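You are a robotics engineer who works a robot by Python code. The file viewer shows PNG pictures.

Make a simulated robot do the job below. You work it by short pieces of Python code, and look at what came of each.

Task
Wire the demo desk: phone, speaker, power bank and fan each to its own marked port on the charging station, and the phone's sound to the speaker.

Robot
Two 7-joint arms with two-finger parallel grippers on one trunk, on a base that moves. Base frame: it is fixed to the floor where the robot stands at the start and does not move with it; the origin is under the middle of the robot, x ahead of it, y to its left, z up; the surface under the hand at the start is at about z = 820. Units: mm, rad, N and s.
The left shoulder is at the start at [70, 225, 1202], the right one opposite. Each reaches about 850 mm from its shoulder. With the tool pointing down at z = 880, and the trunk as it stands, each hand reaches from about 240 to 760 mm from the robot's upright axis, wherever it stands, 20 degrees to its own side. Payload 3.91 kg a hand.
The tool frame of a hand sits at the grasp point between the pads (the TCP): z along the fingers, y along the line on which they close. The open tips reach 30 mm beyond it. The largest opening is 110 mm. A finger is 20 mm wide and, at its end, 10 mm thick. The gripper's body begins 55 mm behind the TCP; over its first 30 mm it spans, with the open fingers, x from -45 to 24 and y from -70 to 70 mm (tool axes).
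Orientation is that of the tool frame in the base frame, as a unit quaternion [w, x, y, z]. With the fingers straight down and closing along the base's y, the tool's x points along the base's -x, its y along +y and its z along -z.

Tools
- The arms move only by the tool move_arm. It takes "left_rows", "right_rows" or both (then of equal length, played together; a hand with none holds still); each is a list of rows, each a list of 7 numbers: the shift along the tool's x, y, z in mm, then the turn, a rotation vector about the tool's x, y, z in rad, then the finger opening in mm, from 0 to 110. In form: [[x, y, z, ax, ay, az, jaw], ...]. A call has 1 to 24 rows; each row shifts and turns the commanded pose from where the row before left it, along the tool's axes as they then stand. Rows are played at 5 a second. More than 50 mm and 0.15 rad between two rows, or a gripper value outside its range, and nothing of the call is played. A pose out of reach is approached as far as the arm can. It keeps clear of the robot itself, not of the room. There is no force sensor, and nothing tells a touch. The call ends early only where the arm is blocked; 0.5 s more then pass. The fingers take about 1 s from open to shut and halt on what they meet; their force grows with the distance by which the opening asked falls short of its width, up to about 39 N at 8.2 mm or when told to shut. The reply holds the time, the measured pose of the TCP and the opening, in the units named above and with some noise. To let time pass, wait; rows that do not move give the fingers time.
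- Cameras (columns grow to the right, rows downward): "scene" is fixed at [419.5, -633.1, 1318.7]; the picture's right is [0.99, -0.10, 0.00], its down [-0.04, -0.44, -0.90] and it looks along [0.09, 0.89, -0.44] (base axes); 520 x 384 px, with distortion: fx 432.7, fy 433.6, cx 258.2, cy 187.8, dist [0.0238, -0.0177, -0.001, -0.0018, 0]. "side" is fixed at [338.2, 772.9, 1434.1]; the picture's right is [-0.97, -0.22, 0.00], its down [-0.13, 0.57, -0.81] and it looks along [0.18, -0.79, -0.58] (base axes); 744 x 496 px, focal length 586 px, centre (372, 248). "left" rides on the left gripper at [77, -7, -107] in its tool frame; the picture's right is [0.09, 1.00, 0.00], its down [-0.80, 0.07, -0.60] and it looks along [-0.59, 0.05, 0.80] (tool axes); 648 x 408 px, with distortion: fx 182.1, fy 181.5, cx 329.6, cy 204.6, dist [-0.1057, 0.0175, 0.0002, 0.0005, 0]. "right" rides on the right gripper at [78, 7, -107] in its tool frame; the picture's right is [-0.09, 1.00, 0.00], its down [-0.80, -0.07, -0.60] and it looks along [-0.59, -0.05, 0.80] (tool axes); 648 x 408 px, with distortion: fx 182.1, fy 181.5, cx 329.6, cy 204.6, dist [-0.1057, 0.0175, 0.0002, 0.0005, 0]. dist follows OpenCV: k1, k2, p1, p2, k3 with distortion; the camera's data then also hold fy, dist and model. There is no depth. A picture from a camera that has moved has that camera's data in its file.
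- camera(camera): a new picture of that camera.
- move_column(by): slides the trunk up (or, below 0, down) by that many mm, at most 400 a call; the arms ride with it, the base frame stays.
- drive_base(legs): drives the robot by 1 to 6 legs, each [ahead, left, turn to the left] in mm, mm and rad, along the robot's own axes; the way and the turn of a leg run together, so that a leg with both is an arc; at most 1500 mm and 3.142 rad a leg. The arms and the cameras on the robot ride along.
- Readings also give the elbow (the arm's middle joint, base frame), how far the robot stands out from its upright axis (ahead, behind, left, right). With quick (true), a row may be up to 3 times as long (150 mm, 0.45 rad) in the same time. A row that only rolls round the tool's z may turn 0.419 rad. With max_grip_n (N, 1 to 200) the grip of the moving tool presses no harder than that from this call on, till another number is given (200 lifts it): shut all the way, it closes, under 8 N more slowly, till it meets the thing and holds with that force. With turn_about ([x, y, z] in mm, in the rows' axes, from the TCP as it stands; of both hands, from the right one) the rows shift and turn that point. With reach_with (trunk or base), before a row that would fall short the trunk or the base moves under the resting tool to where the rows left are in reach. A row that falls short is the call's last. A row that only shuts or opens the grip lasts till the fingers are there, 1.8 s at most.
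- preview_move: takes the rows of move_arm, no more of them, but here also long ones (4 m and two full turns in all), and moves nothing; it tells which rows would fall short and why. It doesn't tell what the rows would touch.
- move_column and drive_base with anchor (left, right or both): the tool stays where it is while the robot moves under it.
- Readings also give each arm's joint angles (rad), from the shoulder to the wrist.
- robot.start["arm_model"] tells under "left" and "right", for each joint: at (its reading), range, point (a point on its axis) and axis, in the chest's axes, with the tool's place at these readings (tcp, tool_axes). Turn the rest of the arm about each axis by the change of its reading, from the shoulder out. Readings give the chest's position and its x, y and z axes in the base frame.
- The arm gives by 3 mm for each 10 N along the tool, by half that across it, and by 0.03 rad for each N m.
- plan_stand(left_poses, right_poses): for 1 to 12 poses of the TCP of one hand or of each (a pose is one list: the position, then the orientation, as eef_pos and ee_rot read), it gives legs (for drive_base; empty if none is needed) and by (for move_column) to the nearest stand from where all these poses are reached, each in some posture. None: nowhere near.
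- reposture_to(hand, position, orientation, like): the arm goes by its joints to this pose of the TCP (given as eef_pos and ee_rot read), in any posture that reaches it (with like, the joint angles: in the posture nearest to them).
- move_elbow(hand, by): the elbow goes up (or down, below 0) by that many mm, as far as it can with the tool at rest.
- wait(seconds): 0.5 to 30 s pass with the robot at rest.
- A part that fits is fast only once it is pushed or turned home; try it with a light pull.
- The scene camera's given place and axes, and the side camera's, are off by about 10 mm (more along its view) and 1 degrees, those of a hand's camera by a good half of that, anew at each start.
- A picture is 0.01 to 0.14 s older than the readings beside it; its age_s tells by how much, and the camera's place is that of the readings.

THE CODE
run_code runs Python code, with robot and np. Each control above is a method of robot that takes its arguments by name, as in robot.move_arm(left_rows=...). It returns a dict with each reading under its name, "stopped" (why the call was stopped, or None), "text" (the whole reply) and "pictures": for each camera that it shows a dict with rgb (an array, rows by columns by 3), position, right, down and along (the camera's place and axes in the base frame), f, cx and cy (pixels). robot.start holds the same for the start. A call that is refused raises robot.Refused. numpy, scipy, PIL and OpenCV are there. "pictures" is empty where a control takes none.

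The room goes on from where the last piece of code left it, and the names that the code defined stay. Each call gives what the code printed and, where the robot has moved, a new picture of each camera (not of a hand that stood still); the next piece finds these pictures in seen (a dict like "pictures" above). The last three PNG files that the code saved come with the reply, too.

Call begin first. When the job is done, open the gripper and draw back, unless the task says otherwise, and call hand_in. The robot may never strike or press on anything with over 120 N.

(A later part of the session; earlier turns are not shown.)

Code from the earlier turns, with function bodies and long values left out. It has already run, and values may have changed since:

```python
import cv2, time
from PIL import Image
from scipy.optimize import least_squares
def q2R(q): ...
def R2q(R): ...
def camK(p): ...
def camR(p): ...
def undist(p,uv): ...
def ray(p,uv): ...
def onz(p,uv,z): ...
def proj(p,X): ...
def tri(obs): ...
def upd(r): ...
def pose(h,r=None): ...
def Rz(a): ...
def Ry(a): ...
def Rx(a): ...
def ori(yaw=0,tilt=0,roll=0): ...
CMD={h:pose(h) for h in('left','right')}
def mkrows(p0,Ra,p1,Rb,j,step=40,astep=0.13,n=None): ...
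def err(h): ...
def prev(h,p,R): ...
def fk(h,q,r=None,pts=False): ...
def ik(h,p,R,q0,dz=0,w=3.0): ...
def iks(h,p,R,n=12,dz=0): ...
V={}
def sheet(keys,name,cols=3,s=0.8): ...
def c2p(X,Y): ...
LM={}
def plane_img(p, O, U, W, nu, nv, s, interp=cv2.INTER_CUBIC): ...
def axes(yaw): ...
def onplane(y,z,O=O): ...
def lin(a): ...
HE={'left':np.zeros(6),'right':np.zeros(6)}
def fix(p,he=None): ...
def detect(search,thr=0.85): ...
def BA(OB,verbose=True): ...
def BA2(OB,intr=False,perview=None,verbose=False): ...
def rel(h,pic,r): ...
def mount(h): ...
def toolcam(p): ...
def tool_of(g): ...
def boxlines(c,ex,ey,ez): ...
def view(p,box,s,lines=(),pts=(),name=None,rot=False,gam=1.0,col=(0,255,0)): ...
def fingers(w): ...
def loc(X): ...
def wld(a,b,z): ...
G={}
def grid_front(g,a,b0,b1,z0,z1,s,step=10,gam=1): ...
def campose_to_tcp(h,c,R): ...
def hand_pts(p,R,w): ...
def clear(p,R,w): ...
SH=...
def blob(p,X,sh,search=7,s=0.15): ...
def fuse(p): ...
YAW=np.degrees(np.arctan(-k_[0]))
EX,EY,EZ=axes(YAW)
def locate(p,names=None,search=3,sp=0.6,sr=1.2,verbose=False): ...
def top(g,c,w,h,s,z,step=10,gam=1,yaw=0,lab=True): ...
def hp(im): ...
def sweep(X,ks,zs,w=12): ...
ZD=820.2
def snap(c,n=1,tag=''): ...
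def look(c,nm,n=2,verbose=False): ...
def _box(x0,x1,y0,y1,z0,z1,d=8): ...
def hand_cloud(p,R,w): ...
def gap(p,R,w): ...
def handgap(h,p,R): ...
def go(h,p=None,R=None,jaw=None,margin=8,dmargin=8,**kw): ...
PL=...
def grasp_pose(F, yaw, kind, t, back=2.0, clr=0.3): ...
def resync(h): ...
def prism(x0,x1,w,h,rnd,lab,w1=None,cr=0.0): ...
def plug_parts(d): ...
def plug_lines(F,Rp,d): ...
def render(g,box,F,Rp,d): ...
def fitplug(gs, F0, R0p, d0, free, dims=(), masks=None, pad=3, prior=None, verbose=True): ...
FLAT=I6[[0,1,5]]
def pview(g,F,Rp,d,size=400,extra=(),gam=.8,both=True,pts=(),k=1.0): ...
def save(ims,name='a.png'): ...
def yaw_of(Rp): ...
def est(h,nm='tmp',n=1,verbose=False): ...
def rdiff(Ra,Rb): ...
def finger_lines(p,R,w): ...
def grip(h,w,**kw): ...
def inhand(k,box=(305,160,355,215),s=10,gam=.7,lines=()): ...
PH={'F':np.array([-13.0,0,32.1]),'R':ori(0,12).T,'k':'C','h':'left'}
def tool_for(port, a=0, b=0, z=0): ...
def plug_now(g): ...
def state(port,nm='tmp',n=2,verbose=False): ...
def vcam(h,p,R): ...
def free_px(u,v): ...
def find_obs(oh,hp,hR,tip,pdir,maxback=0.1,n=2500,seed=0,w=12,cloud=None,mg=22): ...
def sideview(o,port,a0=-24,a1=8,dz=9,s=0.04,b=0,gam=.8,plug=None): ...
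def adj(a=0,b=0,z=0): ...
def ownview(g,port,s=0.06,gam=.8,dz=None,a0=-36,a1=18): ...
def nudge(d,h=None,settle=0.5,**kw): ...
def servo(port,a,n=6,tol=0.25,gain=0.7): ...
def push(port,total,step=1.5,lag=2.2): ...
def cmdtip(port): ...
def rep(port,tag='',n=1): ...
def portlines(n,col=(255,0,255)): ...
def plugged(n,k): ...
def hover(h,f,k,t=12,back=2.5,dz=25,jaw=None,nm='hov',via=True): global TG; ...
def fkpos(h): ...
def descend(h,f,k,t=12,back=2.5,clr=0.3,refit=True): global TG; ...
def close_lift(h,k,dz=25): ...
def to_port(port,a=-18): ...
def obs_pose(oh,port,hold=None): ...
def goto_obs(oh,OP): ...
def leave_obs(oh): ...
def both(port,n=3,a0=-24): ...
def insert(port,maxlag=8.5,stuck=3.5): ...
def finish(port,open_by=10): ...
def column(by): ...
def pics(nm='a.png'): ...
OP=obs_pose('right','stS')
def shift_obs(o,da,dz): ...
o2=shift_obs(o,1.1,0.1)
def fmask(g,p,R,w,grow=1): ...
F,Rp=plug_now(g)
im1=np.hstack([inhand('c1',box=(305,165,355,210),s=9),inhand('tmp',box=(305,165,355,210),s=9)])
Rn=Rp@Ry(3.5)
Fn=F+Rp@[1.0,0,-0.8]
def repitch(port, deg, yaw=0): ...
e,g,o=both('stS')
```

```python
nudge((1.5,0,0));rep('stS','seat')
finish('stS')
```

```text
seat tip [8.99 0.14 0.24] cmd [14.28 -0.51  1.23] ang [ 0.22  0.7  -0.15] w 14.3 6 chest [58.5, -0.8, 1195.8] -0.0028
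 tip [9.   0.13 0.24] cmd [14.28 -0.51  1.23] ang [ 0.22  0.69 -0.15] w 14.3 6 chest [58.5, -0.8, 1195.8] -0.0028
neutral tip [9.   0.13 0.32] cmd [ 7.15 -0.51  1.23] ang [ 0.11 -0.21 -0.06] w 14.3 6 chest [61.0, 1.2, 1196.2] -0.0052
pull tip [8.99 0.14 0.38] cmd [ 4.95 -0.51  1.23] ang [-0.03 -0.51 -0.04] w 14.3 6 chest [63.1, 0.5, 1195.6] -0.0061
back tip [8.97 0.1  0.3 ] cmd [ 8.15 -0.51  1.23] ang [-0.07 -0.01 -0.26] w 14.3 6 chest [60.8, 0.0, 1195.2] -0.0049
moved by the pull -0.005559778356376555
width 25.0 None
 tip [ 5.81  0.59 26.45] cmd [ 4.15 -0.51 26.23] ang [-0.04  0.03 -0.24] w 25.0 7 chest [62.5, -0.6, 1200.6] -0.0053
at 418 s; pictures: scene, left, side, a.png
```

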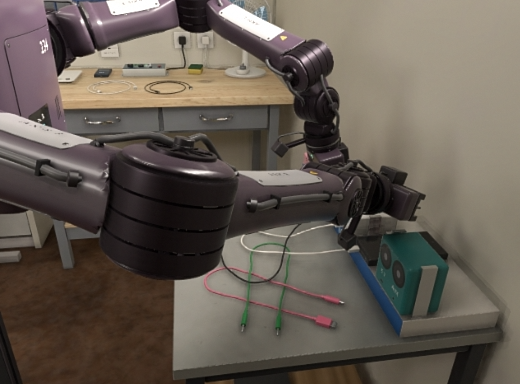

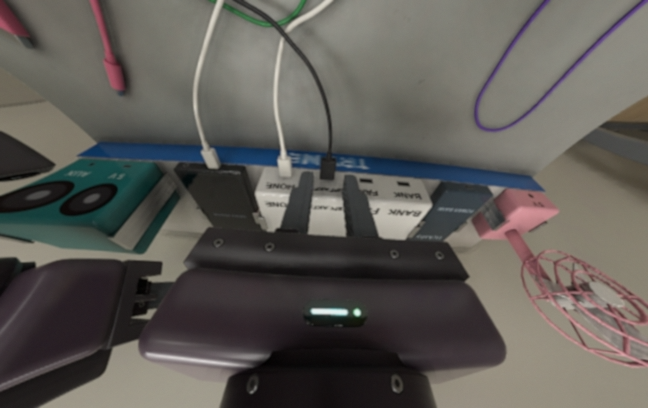

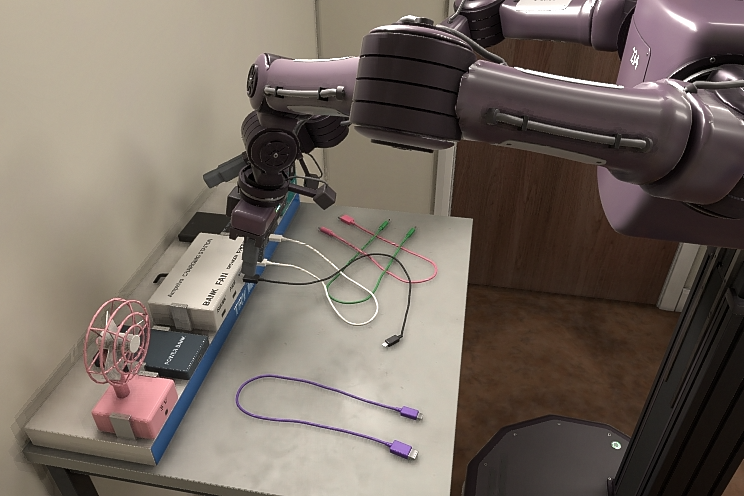

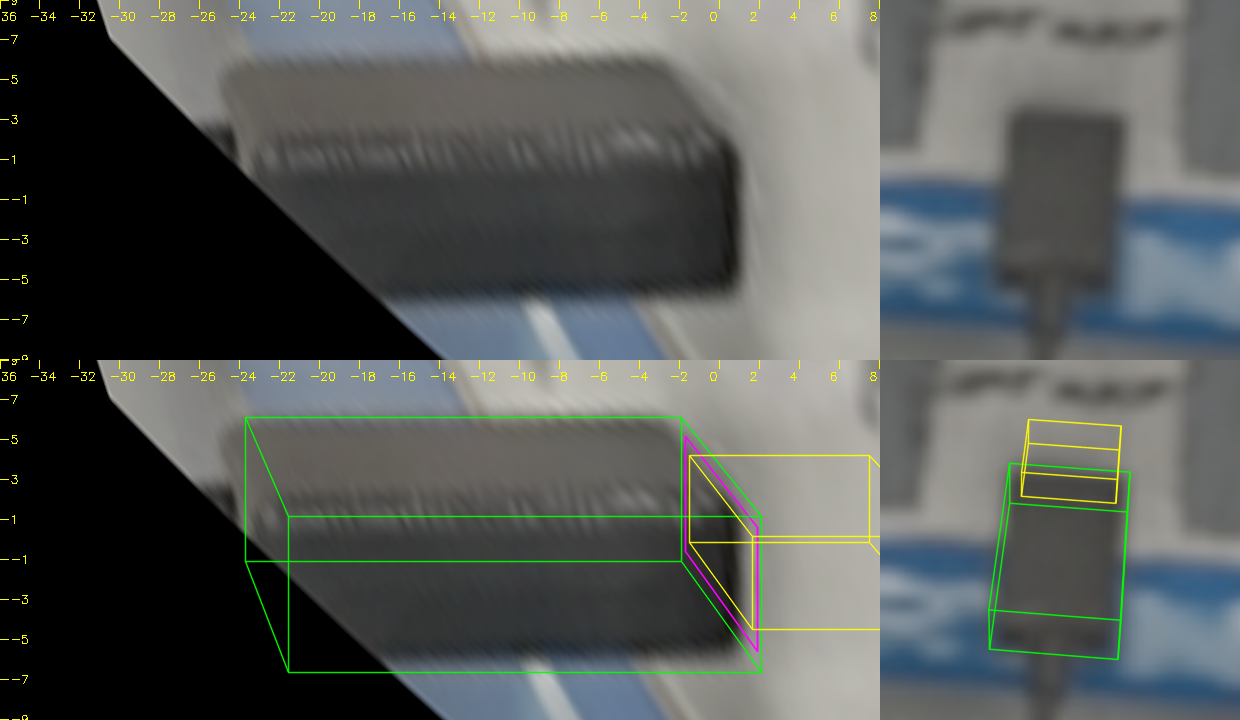

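```python
go('left',CMD['left'][0]+[-15,10,40],margin=0,step=15);plugged('stS','A')
TX={'tB':(84,885.5,32,12),'tF':(42,885.5,24,12),'tP':(-42,885.5,38,12),'t5f':(263.7,881.5,20,12),'t5s':(-224,885.5,20,12),'tA':(-268,885.5,28,12)}
S_=0.25;TT={}
old=[k for k in V if k[0] in 'rl' and k[1:].isdigit()]+['sp1','sp2','ph2','st1','chk']
def patch(g,X,w,h): return plane_img(g,X,-EY,-EZ,int(w/S_)|1,int(h/S_)|1,S_).astype(np.float32).mean(2)
def nrm(a): a=a-a.mean();return a/(np.linalg.norm(a)+1e-6)
def tmatch(g,n,search=3):
    X=LM[n];w,h=TX[n][2:];c=(X-g['position'])@camR(g)
    if c[2]<20 or np.hypot(c[0],c[1])/c[2]>2.1: return None
    uv=proj(g,[X+EY*w/2+EZ*h/2,X-EY*w/2+EZ*h/2,X+EY*w/2-EZ*h/2,X-EY*w/2-EZ*h/2])
    if uv.min()<3 or uv[:,0].max()>644 or uv[:,1].max()>404: return None
    im=cv2.GaussianBlur(patch(g,X,w+2*search,h+2*search),(0,0),2.5);c=cv2.matchTemplate(im,TT[n],cv2.TM_CCOEFF_NORMED);_,mx,_,(i,j)=cv2.minMaxLoc(c)
    if not(0<i<c.shape[1]-1 and 0<j<c.shape[0]-1): return None
    di=.5*(c[j,i-1]-c[j,i+1])/(c[j,i-1]-2*c[j,i]+c[j,i+1]);dj=.5*(c[j-1,i]-c[j+1,i])/(c[j-1,i]-2*c[j,i]+c[j+1,i])
    Y=X-(i+di-(c.shape[1]-1)/2)*S_*EY-(j+dj-(c.shape[0]-1)/2)*S_*EZ;return proj(g,Y)[0],mx,Y
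for n,(b,z,w,h) in TX.items():
    LM[n]=wld(0.3,b,z);TT[n]=cv2.GaussianBlur(patch(G['l9'],LM[n],w,h),(0,0),2)
    for it in range(2):
        ob=[(k,tmatch(G[k],n)) for k in old];ob=[(k,o) for k,o in ob if o and o[1]>0.85]
        X,res=tri([(G[k],o[0]) for k,o in ob]);LM[n]=X
        TT[n]=cv2.GaussianBlur(np.mean([nrm(patch(G[k],o[2],w,h)) for k,o in ob],0).astype(np.float32),(0,0),2)
    print(n,loc(X),len(ob),'rms',np.sqrt(np.mean(np.square(res))).round(2),np.round([o[1] for k,o in ob],2))
def locate(p,names=None,search=3,sp=0.6,sr=1.2,verbose=False):
    p=fuse(p);f=fix(p);ob=[]
    if p['cam'] not in HE: p['nl']=[];return p,np.zeros(6),[]
    for n in (names or SH):
        b=blob(f,LM[n],SH[n],search)
        if b and b[1]>0.92: ob.append((n,b[0],0.08 if SH[n][2] else 0.15))
    for n in TX:
        b=tmatch(f,n)
        if b and b[1]>0.9: ob.append((n,b[0],0.15))
    if not ob: f['nl']=[];return f,np.zeros(6),[]
    w=np.array([o[2] for o in ob])[:,None]
    def res(x):
        g=fix(p,HE[p['cam']]+x)
        return np.r_[((proj(g,[LM[o[0]] for o in ob])-[o[1] for o in ob])/w).ravel(),x[:3]/sp,x[3:]/sr]
    s=least_squares(res,np.zeros(6),loss='soft_l1',f_scale=2)
    if verbose: print([o[0] for o in ob],s.x,'maxres',np.abs(s.fun[:-6]).max().round(1))
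    g=fix(p,HE[p['cam']]+s.x);g['nl']=[o[0] for o in ob]
    return g,s.x,[o[0] for o in ob]
def pp(k,n): 
    im=plane_img(G[k],LM[n],-EY,-EZ,300,160,0.07).astype(float);lo,hi=np.percentile(im,[1,99]);return (255*np.clip((im-lo)/(hi-lo),0,1)).astype(np.uint8)
Image.fromarray(np.vstack([np.hstack([pp(k,'bank') for k in('r8','r4','l13','l6','l9')]),np.hstack([pp(k,'phC') for k in('r8','r2','ph2','st1','l9')]),np.hstack([pp(k,'sp5') for k in('r8','r4','sp1','sp2','l9')])])).save('a.png')
```

```text
left at [656.6 132.1 963.8] err [-1.26  3.73  1.31] [-0.14 -0.07 -0.26] w 25.0 q [ 1.91  0.41 -2.02  1.43 -1.19  0.14  2.64]
tB [  0.27  84.16 885.63] 20 rms 0.07 [0.98 0.99 0.95 0.96 0.94 0.97 0.99 0.97 0.99 0.99 0.98 0.98 0.96 0.98 0.98 0.95 0.98 0.97 0.98 0.98]
tF [  0.4   42.06 885.47] 19 rms 0.1 [0.99 0.99 0.95 0.98 0.94 0.97 0.99 0.98 0.99 0.98 0.98 0.98 0.97 0.98 0.89 0.98 0.98 0.98 0.98]
tP [  0.3  -41.67 885.55] 15 rms 0.08 [0.99 0.96 0.96 0.98 0.98 0.98 0.99 0.99 0.98 0.95 0.98 0.99 0.99 0.87 0.97]
t5f [  0.23 263.53 881.6 ] 12 rms 0.09 [0.98 0.98 0.91 0.98 0.97 0.96 0.99 0.99 0.92 0.98 0.99 0.98]
t5s [   0.34 -224.03  885.49] 18 rms 0.11 [0.96 0.99 0.99 0.99 0.92 0.96 0.97 0.92 0.99 0.98 0.92 0.98 0.99 0.89 0.9  0.92 0.92 0.95]
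tA [   0.29 -268.03  885.58] 14 rms 0.07 [0.93 0.98 0.99 0.87 0.97 0.96 0.99 0.98 0.94 0.99 0.93 0.95 0.92 0.96]
at 419 s; pictures: scene, left, side, a.png
```

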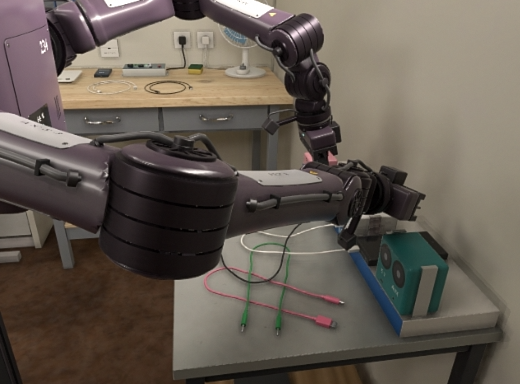

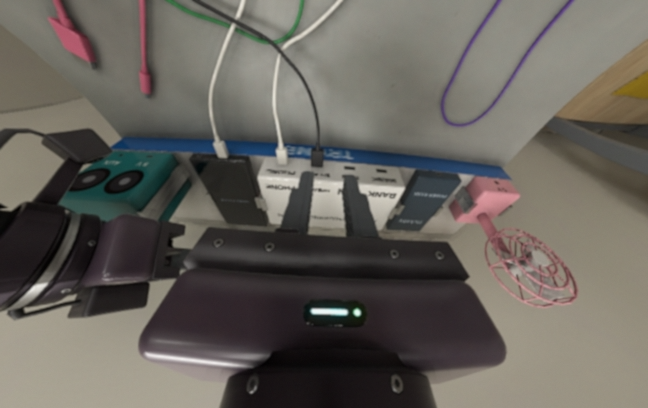

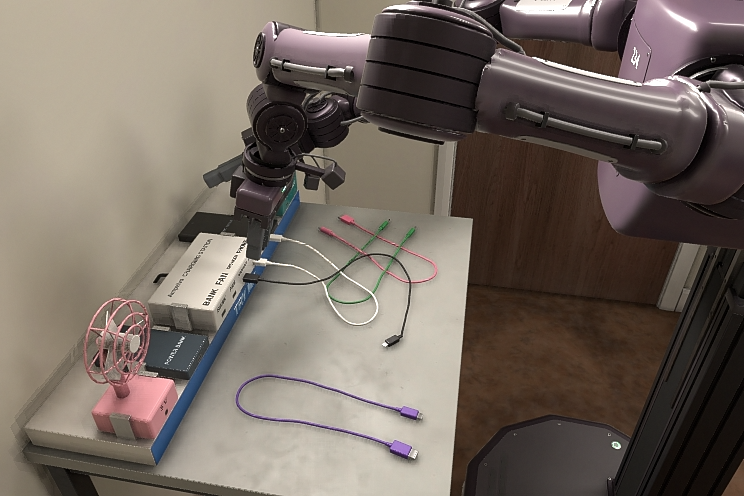

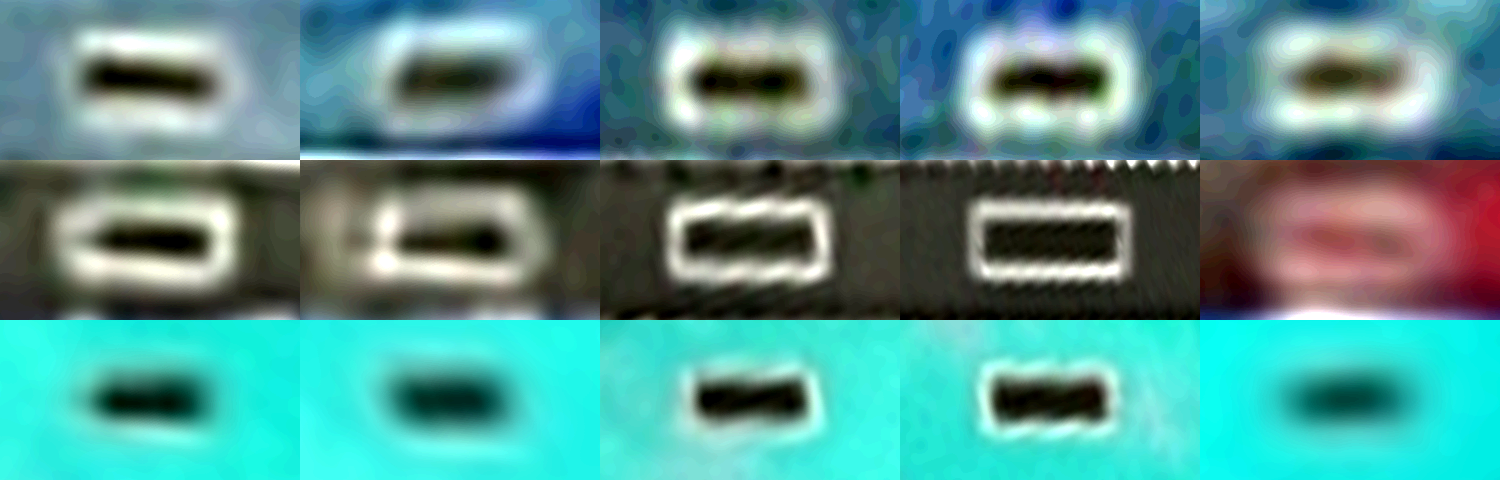

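```python
leave_obs('right');go('right',[600,-130,1030],ori(20,45))
go('left',[570,240,970],ori(-50,12),jaw=32)
go('left',[490,290,950],ori(-130,12))
go('left',[440,300,920],ori(-190,12));upd(robot.wait(seconds=.5));g=look('left','ov2',3,True)
Image.fromarray(top(g,(430,310),140,100,0.12,826,step=10)).save('a.png')
```

```text
right at [739.1 -25.2 987.7] err [ 2.73  0.8  -0.51] [-0.11  0.21 -0.02] w 0.0 q [ 1.47  0.65 -1.82  1.6  -0.03 -0.4   1.62]
right at [ 672.4  -74.1 1013.4] err [3.7  0.34 0.19] [-0.03  0.04 -0.3 ] w 0.0 q [ 1.5   0.92 -1.83  1.92 -0.04 -0.46  1.57]
right at [ 601.2 -130.  1031.9] err [1.2 0.  1.9] [ 0.16 -0.13  0.13] w 0.0 q [ 1.76  0.97 -1.7   2.11 -0.95 -0.45  2.25]
left at [570.7 242.3 968. ] err [ 0.7  2.3 -2. ] [-0.08 -0.27 -0.23] w 32.2 q [ 2.07  0.92 -2.15  1.81 -1.11  0.25  1.58]
left at [491.2 293.2 949.5] err [ 1.2  3.2 -0.5] [-0.43 -0.18 -0.23] w 32.2 q [ 2.15  1.02 -2.29  1.85 -1.26  0.43  0.05]
left at [440.9 303.4 918.4] err [ 0.9  3.4 -1.6] [-0.19 -0.35 -0.25] w 32.2 q [ 2.2   0.94 -2.45  2.   -1.26  0.32 -0.85]
at 430 s; pictures: scene, right, left, side, a.png
```

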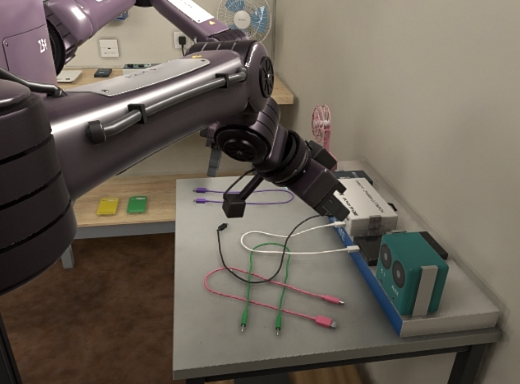

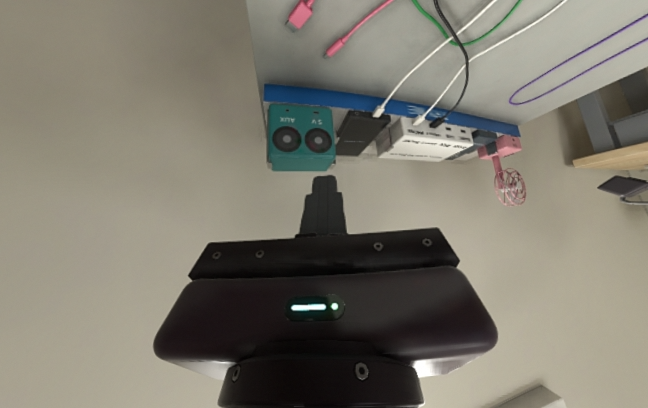

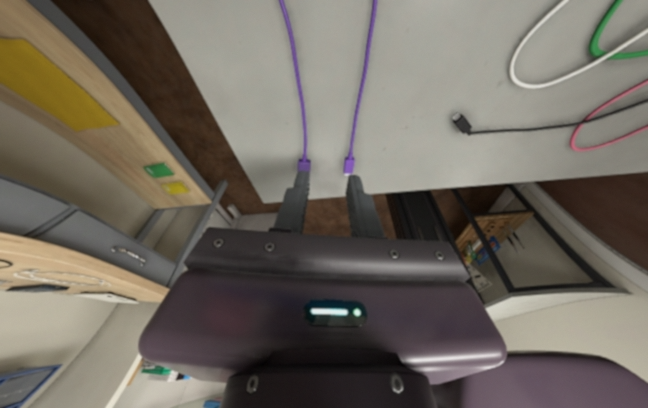

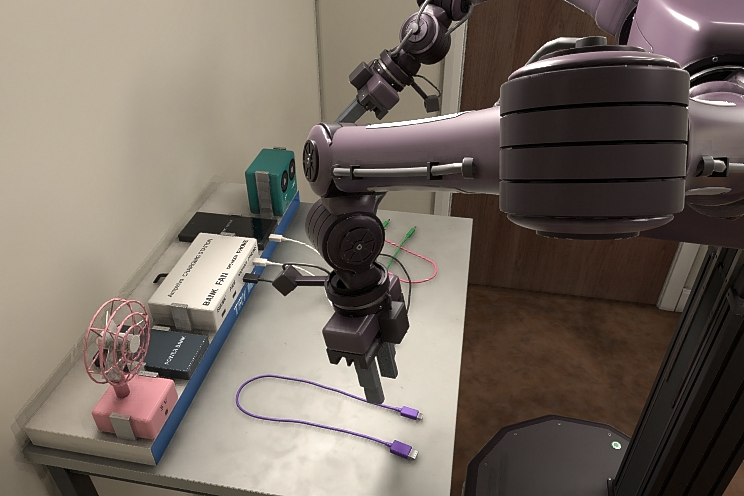

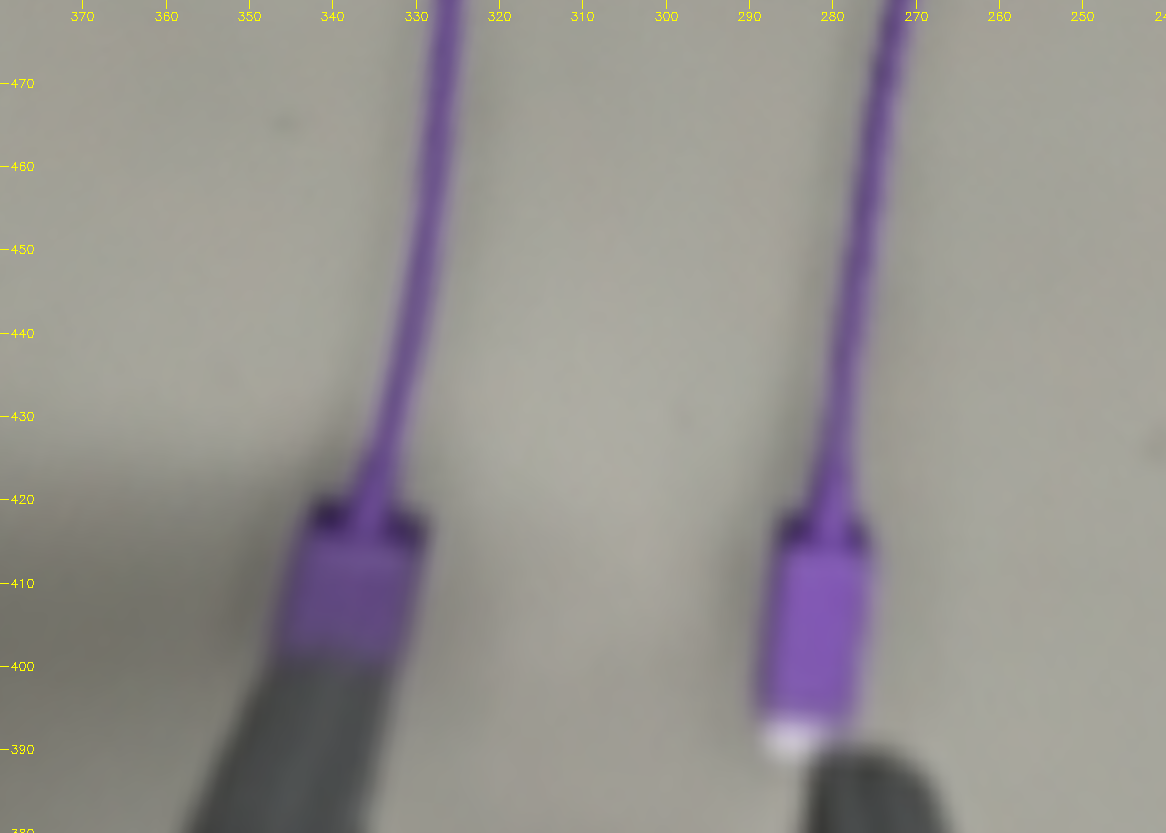

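```python
uC=(np.array([393,283.5,ZD+3.25]),Rz(173))
p,R,g=hover('left',uC,'C',back=3,via=False)
uC=fitplug([g],uC[0],uC[1],PL['C'],FLAT,prior=[3,3,5])
uC=descend('left',uC,'C',back=3)
```

```text
left at [413.2 282.3 874.7] err [ 1.32  1.12 -2.22] [ 0.05  0.08 -0.27] w 32.2 q [ 2.01  0.99 -2.35  2.06 -1.25  0.18 -0.72]
pose err [ 1.58  1.43 -1.73] [-0.11 -0.06 -0.23] []
fit [394.5  282.86 823.45] ypr [173.15   0.     0.  ] dx [-1.57  0.46  0.15] {} rms 10.5
12 tool-target [2.24 3.19 9.73] ang [-0.18 -0.25 -0.09] plug shift [-0.16 -0.12  0.  ] -0.9 0
4 tool-target [-0.22  0.04  4.15] ang [-0.11 -0.15 -0.09] plug shift [0.13 0.41 0.  ] 0.5 0
0 tool-target [-0.51 -0.23  0.4 ] ang [-0.12 -0.03 -0.09] plug shift [ 0.81 -0.19  0.  ] 0.1 0
in hand [-12.55  -0.    32.17] lateral -0.520504800885455
at 436 s; pictures: scene, left, side, a.png
```

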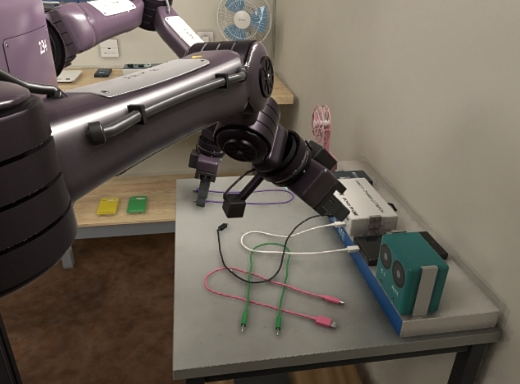

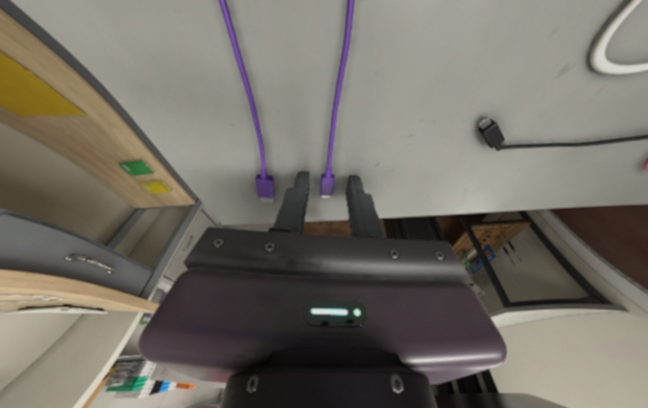

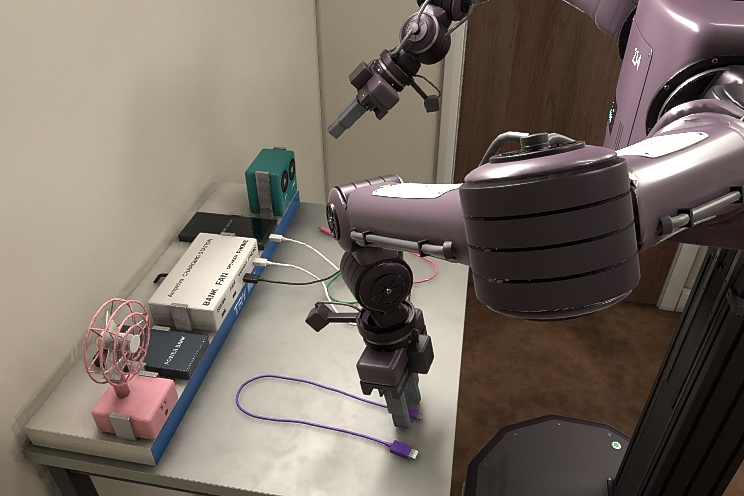

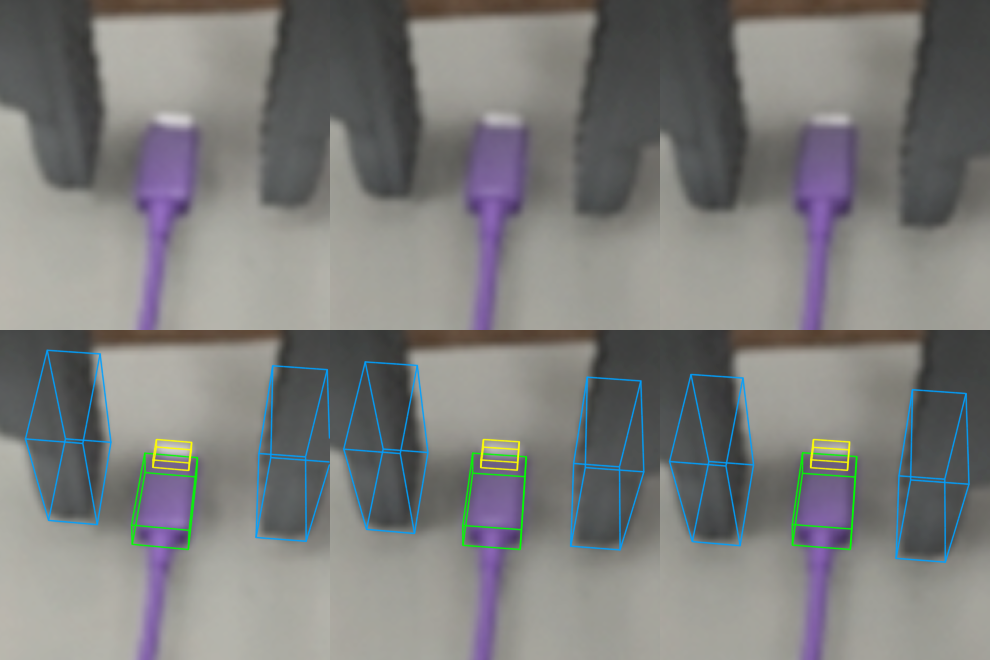

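```python
close_lift('left','C')
go('left',[430,260,925],ori(-160,12),step=15,astep=.08)
go('left',[480,225,945],ori(-95,12),step=15,astep=.08)
go('left',[545,245,935],ori(-40,12),step=15,astep=.08)
go('left',[610,280,915],ori(YAW,12),step=15,astep=.08)
adj(-0.3,0.1,1.2)
e,g=to_port('bank')
OP=obs_pose('right','bank')
```

```text
width 16.2 None
width 10.9 None
left at [413.  280.6 877.9] err [ 1.6   3.42 -1.22] [-0.13 -0.02 -0.1 ] w 10.9 q [ 1.96  1.   -2.27  2.06 -1.29  0.17 -0.73]
left at [431.3 262.1 923.5] err [ 1.3  2.1 -1.5] [-0.13 -0.02 -0.3 ] w 10.9 q [ 2.    1.05 -2.15  2.05 -1.36  0.3  -0.28]
left at [482.1 226.1 943.5] err [ 2.1  1.1 -1.5] [-0.11 -0.26  0.14] w 10.9 q [ 1.93  1.07 -2.    2.02 -1.24  0.24  0.86]
left at [547.1 247.8 933.8] err [ 2.1  2.8 -1.2] [-0.3  -0.11 -0.13] w 10.9 q [ 1.86  1.03 -1.97  1.89 -1.17  0.07  1.73]
left at [613.6 281.7 914.8] err [ 3.6  1.7 -0.2] [-0.19  0.05 -0.  ] w 10.9 q [ 1.77  0.89 -1.93  1.62 -1.2  -0.03  2.35]
left at [630.3 287.6 896.3] err [ 2.44  1.26 -1.55] [-0.4  -0.12 -0.15] w 10.9 q [ 1.72  0.84 -1.94  1.51 -1.15 -0.02  2.29]
left at [655.4 291.  890.7] err [ 2.58  3.41 -1.15] [-0.4  -0.12 -0.15] w 10.9 q [ 1.7   0.78 -1.94  1.39 -1.14  0.01  2.24]
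 tip [-8.2   1.6  -0.75] cmd [-11.3  -0.    0. ] ang [-0.4  -0.11 -0.17] w 10.9 7 chest [61.7, -0.4, 1202.6] -0.0045
obs 2.54 (-50, 190, 65, 32, 70) [767.09 160.17 968.41] margin 0.44
at 454 s; pictures: scene, left, side, b.png
```

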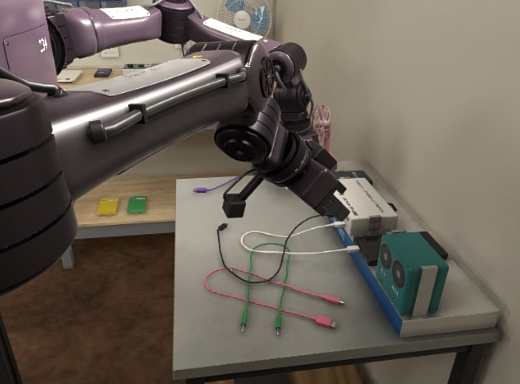

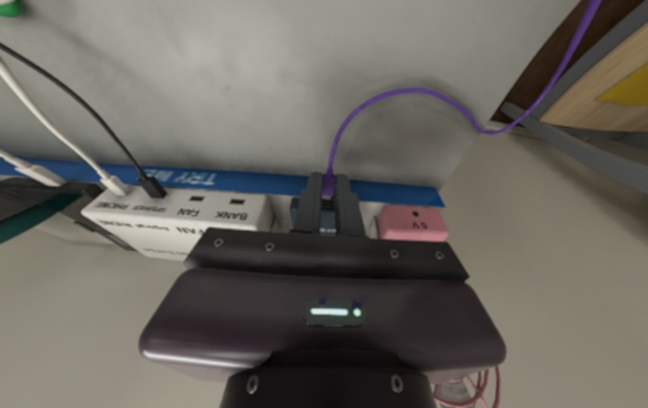

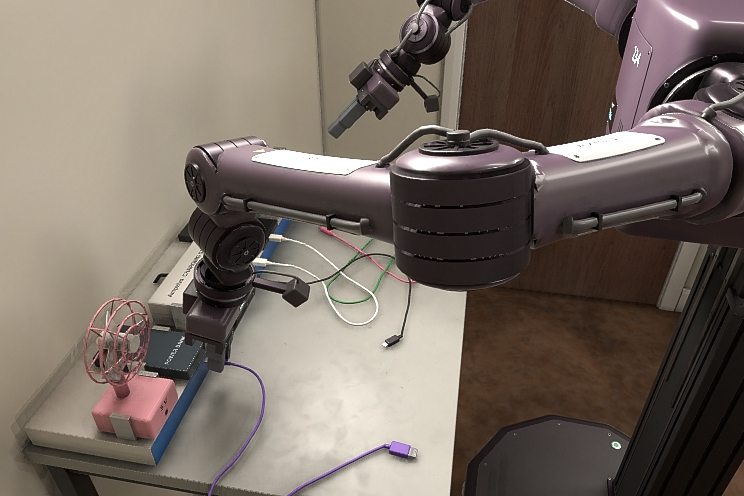

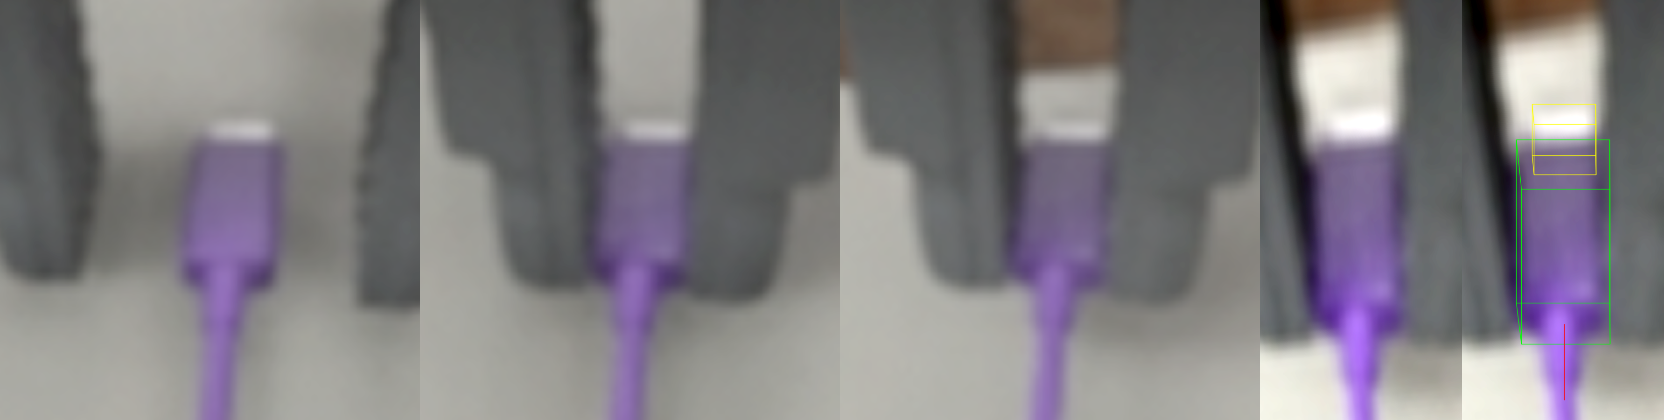

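```python
goto_obs('right',OP)
e,g=servo('bank',-5,n=3,tol=.5)
e,g,o=both('bank')
```

```text
right at [ 660.8   98.2 1007.1] err [ 0.57  3.45 -1.31] [-0.18  0.19  0.07] w 0.0 q [ 1.6   0.4  -1.9   1.74 -0.13 -0.74  1.86]
right at [729.6 145.9 983.3] err [ 1.71  2.71 -0.11] [-0.07  0.15  0.16] w 0.0 q [ 1.49  0.16 -1.87  1.32 -0.09 -0.57  1.81]
right at [768.6 162.2 968.2] err [ 1.51  2.03 -0.21] [-0.1   0.05 -0.17] w 0.0 q [ 1.44  0.03 -1.86  1.06 -0.08 -0.45  1.77]
tip [-8.07  2.31 -0.88] ang [-0.45 -0.07 -0.2 ] 7
tip [-4.93  0.31 -0.46] ang [-0.45 -0.03 -0.19] 7
 tip [-4.93  0.3  -0.46] cmd [-8.23 -1.62  0.62] ang [-0.45 -0.03 -0.19] w 10.9 7 chest [61.7, 2.3, 1202.9] -0.0052
['tB'] [-1.05 -0.43  0.29  0.04 -0.31 -0.34] maxres 0.2
at 461 s; pictures: scene, right, left, side, a.png
```

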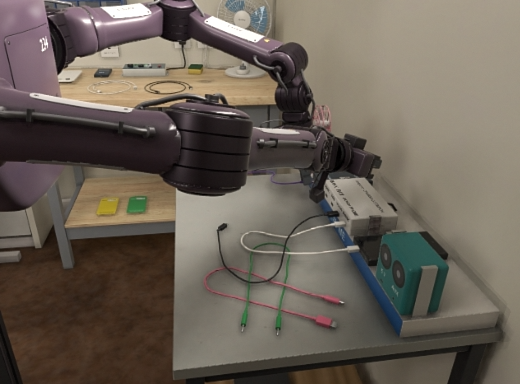

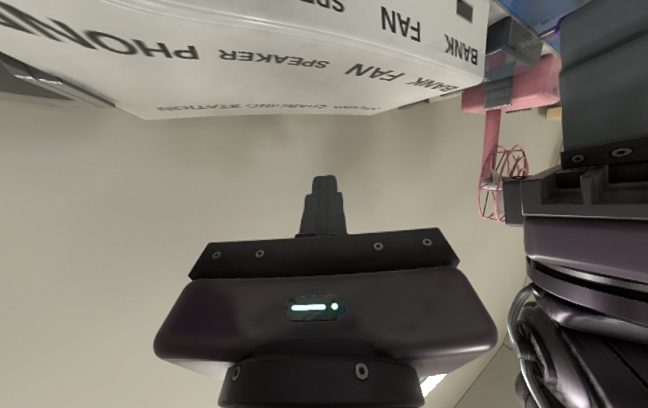

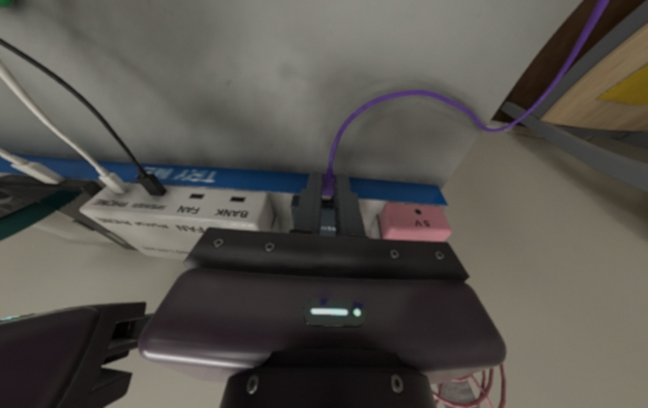

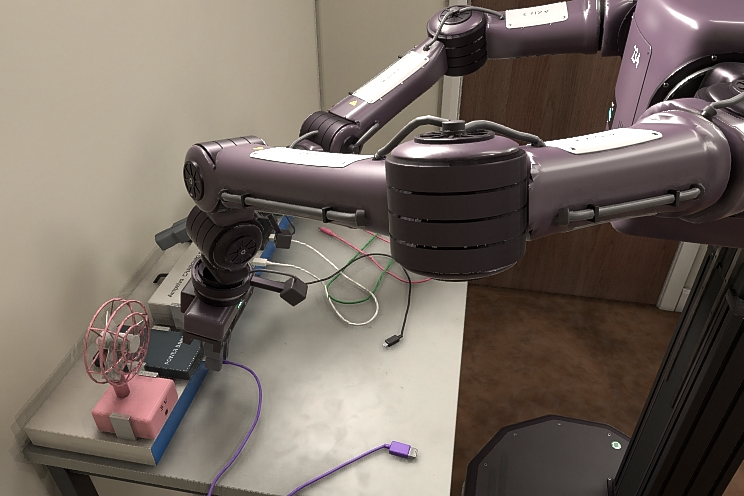

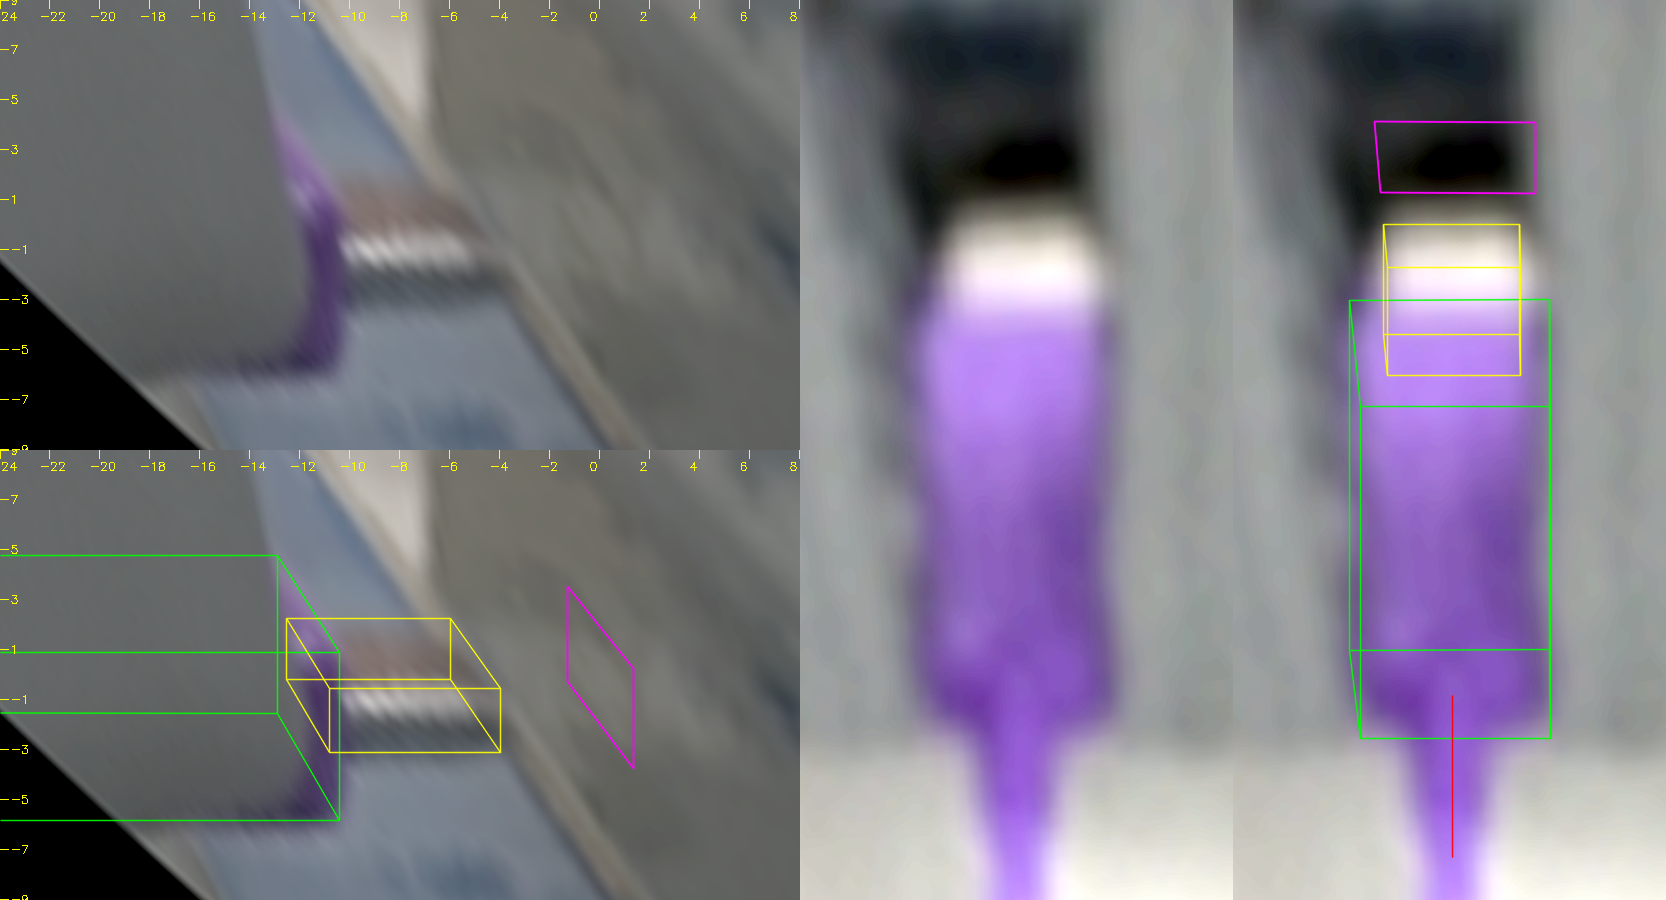

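```python
adj(0.2,-0.1,-0.1)
ok=insert('bank')
if ok:
    nudge((1.5,0,0));rep('bank','seat');finish('bank')
else: e,g,o=both('bank')
```

```text
start tip [-4.72  0.2  -0.57] cmd [-8.03 -1.72  0.52] ang [-0.45 -0.03 -0.2 ] w 10.9 7 chest [61.7, 2.3, 1202.9] -0.0052
near tip [-3.54 -0.04 -0.84] cmd [-6.83 -1.85  0.91] ang [-0.48 -0.09 -0.22] w 10.9 7 chest [61.7, 2.3, 1202.9] -0.0052
near tip [-2.32 -0.27  0.04] cmd [-5.63 -1.83  1.5 ] ang [-0.44 -0.12 -0.17] w 10.9 7 chest [61.8, 2.3, 1202.9] -0.0052
near tip [-1.25 -0.2   0.21] cmd [-4.43 -1.64  1.47] ang [-0.44  0.01 -0.19] w 10.9 7 chest [61.9, 2.5, 1202.8] -0.0054
push lag 0.0 tip [-1.24 -0.22  0.21] cmd [-3.43 -1.64  1.47] ang [-0.43  0.01 -0.18] w 10.9 7 chest [61.9, 2.5, 1202.8] -0.0054
push lag 1.0 tip [-0.17 -0.5   0.15] cmd [-2.43 -1.64  1.47] ang [-0.44  0.02 -0.18] w 10.9 7 chest [61.2, 2.3, 1202.9] -0.0048
push lag 0.9 tip [ 0.21 -0.3   0.22] cmd [-1.43 -1.38  1.47] ang [-0.5   0.17 -0.25] w 10.9 7 chest [61.5, 2.2, 1202.8] -0.005
push lag 1.5 tip [ 0.63 -0.29  0.16] cmd [-0.43 -1.23  1.47] ang [-0.43  0.26 -0.17] w 10.9 7 chest [61.2, 2.3, 1202.9] -0.0048
push lag 2.1 tip [ 0.74 -0.28  0.18] cmd [ 0.57 -1.23  1.47] ang [-0.41  0.35 -0.16] w 10.9 7 chest [61.0, 2.3, 1203.0] -0.0046
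push lag 3.0 tip [ 1.23 -0.08  0.16] cmd [ 1.57 -1.23  1.47] ang [-0.53  0.46 -0.3 ] w 10.9 7 chest [60.6, 2.0, 1203.0] -0.0043
stuck at mouth
 tip [ 1.23 -0.08  0.15] cmd [ 1.57 -1.23  1.47] ang [-0.53  0.46 -0.3 ] w 10.9 7 chest [60.6, 2.0, 1203.0] -0.0043
['tB'] [-1.02 -0.36  0.33  0.01 -0.32 -0.32] maxres 0.2
at 469 s; pictures: scene, left, side, a.png
```

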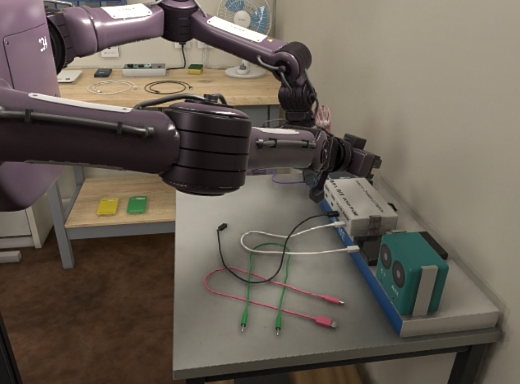

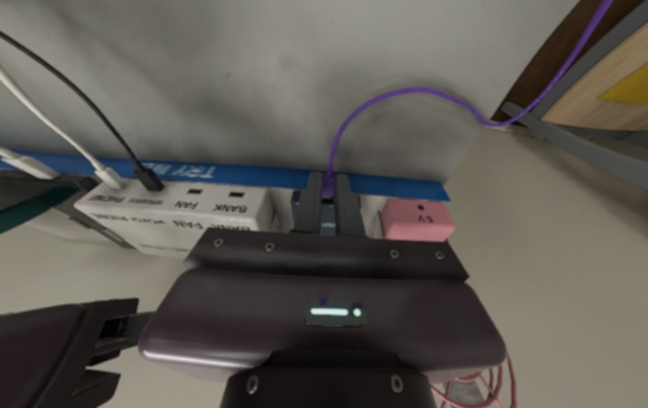

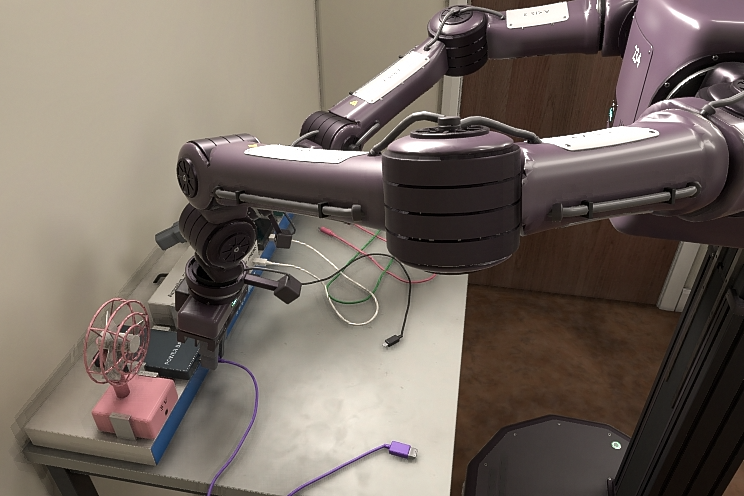

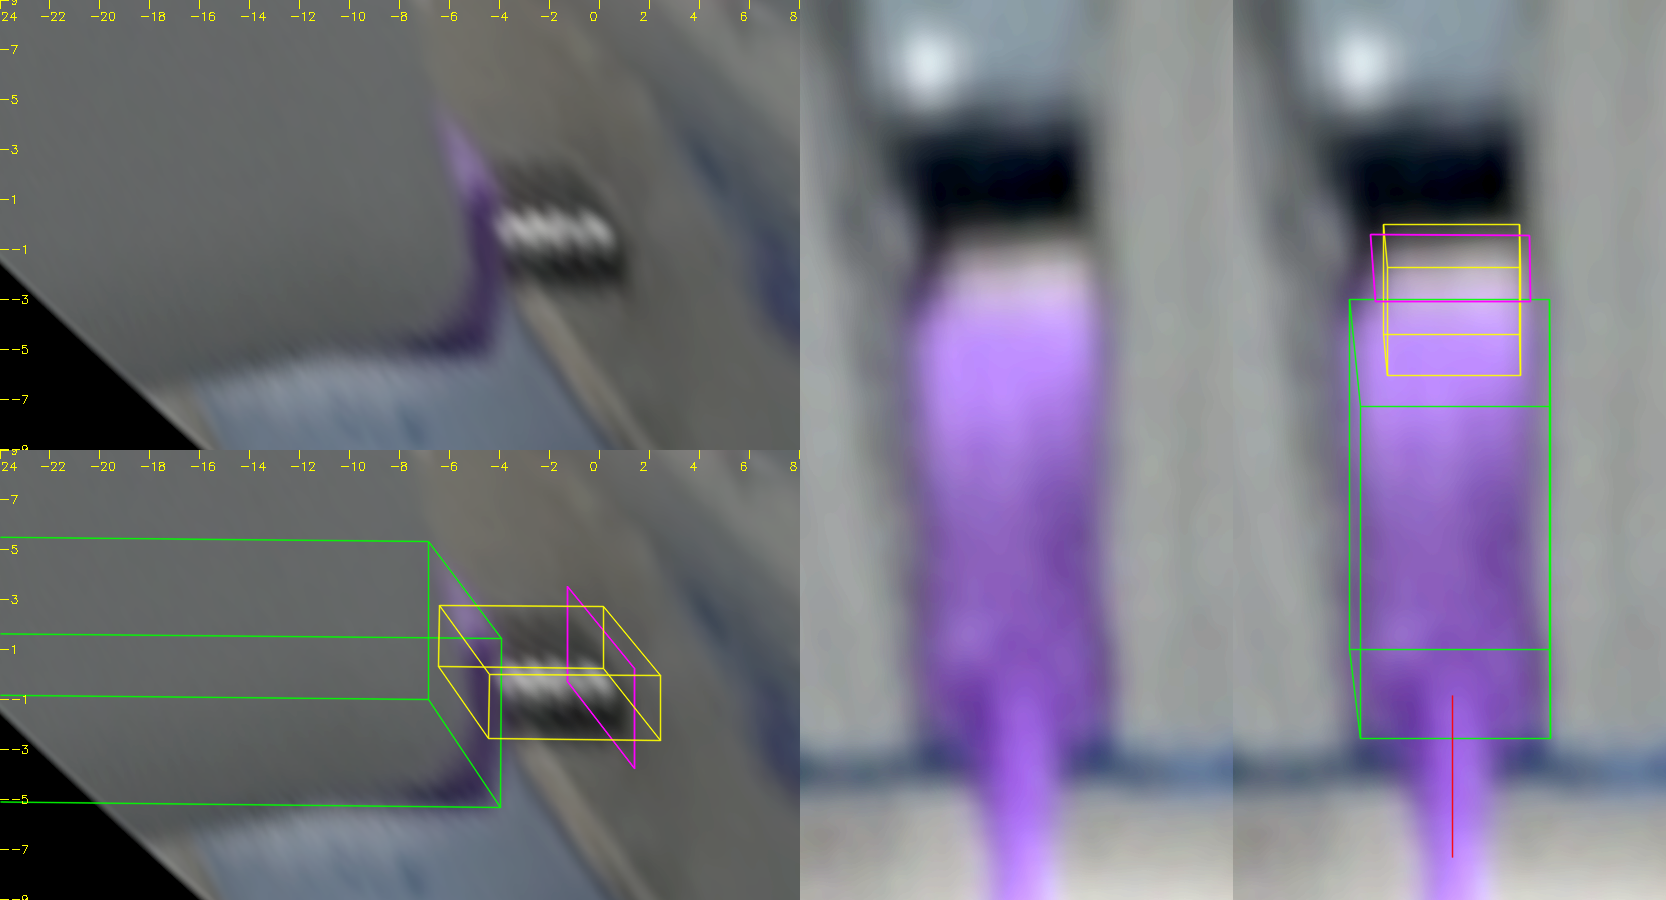

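```python
def approach(port,tol=0.35):
    e,g=rep(port,'start')
    for i in range(10):
        if e[0]>-1.6 and np.abs(e[1:]).max()<(tol if i<6 else 0.55): break
        da=min(1.2,-1.1-e[0]) if e[0]<-1.6 else(0 if e[0]<-0.6 else -0.6)
        nudge((da,-0.6*e[1],-0.6*e[2]));e,g=rep(port,'near')
    PH['off']=cmdtip(port)-e
def press(port,maxlag=8.8,stuck=3.5):
    l=PL[PH['k']]['l'];off=PH['off'];e,g=rep(port)
    for i in range(40):
        lag=(cmdtip(port)-e-off)[0]
        if e[0]>l-0.7 and lag>4: print('HOME');return True
        if e[0]<0.7 and lag>stuck: print('stuck at mouth');return False
        if e[0]<1.3 and lag>stuck+1.2: print('stuck at mouth');return False
        if lag>maxlag: print('stuck');return False
        side=-(cmdtip(port)-off-e*0.5)[1:]*0.5 if e[0]>1.5 else -0.5*e[1:]*(np.abs(e[1:])>.3)
        nudge((1.0 if(e[0]<1.3 or lag>5) else 1.5,*side));e,g=rep(port,'push lag %.1f'%lag)
def press_finish(port,**kw):
    if press(port,**kw):
        nudge((1.5,0,0));rep(port,'seat');finish(port);return True
    both(port);return False
press_finish('bank')
```

```text
tip [ 1.23 -0.08  0.14] cmd [ 1.57 -1.23  1.47] ang [-0.53  0.46 -0.3 ] w 10.9 7 chest [60.6, 2.0, 1203.0] -0.0043
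push lag 3.5 tip [1.9  0.09 0.16] cmd [ 2.57 -1.23  1.47] ang [-0.49  0.62 -0.29] w 10.9 7 chest [61.0, 1.9, 1203.0] -0.004
push lag 3.8 tip [2.54 0.04 0.13] cmd [ 4.07 -1.31  1.41] ang [-0.31  0.62 -0.13] w 10.9 7 chest [59.4, 1.1, 1203.8] -0.0033
push lag 4.7 tip [3.29 0.07 0.13] cmd [ 5.57 -1.36  1.37] ang [-0.39  0.75 -0.28] w 10.9 7 chest [57.8, -0.1, 1201.0] -0.0029
push lag 5.5 tip [ 5.69 -0.04  0.13] cmd [ 6.57 -1.38  1.35] ang [-0.3   0.56 -0.16] w 10.9 7 chest [59.7, 3.4, 1202.6] -0.0035
push lag 4.1 tip [ 6.46 -0.09  0.1 ] cmd [ 8.07 -1.42  1.34] ang [-0.4   0.7  -0.29] w 10.9 7 chest [59.5, 3.2, 1202.7] -0.0034
HOME
seat tip [ 6.54 -0.05  0.09] cmd [ 9.57 -1.42  1.34] ang [-0.44  0.88 -0.3 ] w 10.9 7 chest [58.8, 1.1, 1204.0] -0.0027
 tip [ 6.54 -0.05  0.09] cmd [ 9.57 -1.42  1.34] ang [-0.44  0.88 -0.31] w 10.9 7 chest [58.8, 1.1, 1204.0] -0.0027
neutral tip [ 6.55 -0.06  0.16] cmd [ 3.37 -1.42  1.34] ang [-0.47  0.14 -0.21] w 10.9 7 chest [61.7, 2.0, 1203.1] -0.0054
pull tip [ 6.56 -0.07  0.19] cmd [ 1.17 -1.42  1.34] ang [-0.54 -0.24 -0.2 ] w 10.9 7 chest [62.5, 2.5, 1203.2] -0.0062
back tip [ 6.55 -0.08  0.15] cmd [ 4.37 -1.42  1.34] ang [-0.48 -0.12 -0.2 ] w 10.9 7 chest [61.1, 1.6, 1201.9] -0.0052
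moved by the pull 0.012770142375789106
width 21.8 None
 tip [ 3.9   0.26 25.33] cmd [ 0.37 -1.42 26.34] ang [ 0.02 -0.18 -0.14] w 21.8 6 chest [61.3, 1.7, 1201.9] -0.0052
['tB'] [-0.94 -0.97 -0.11  0.26 -0.2  -0.42] maxres 0.2
at 483 s; pictures: scene, left, side, a.png
```

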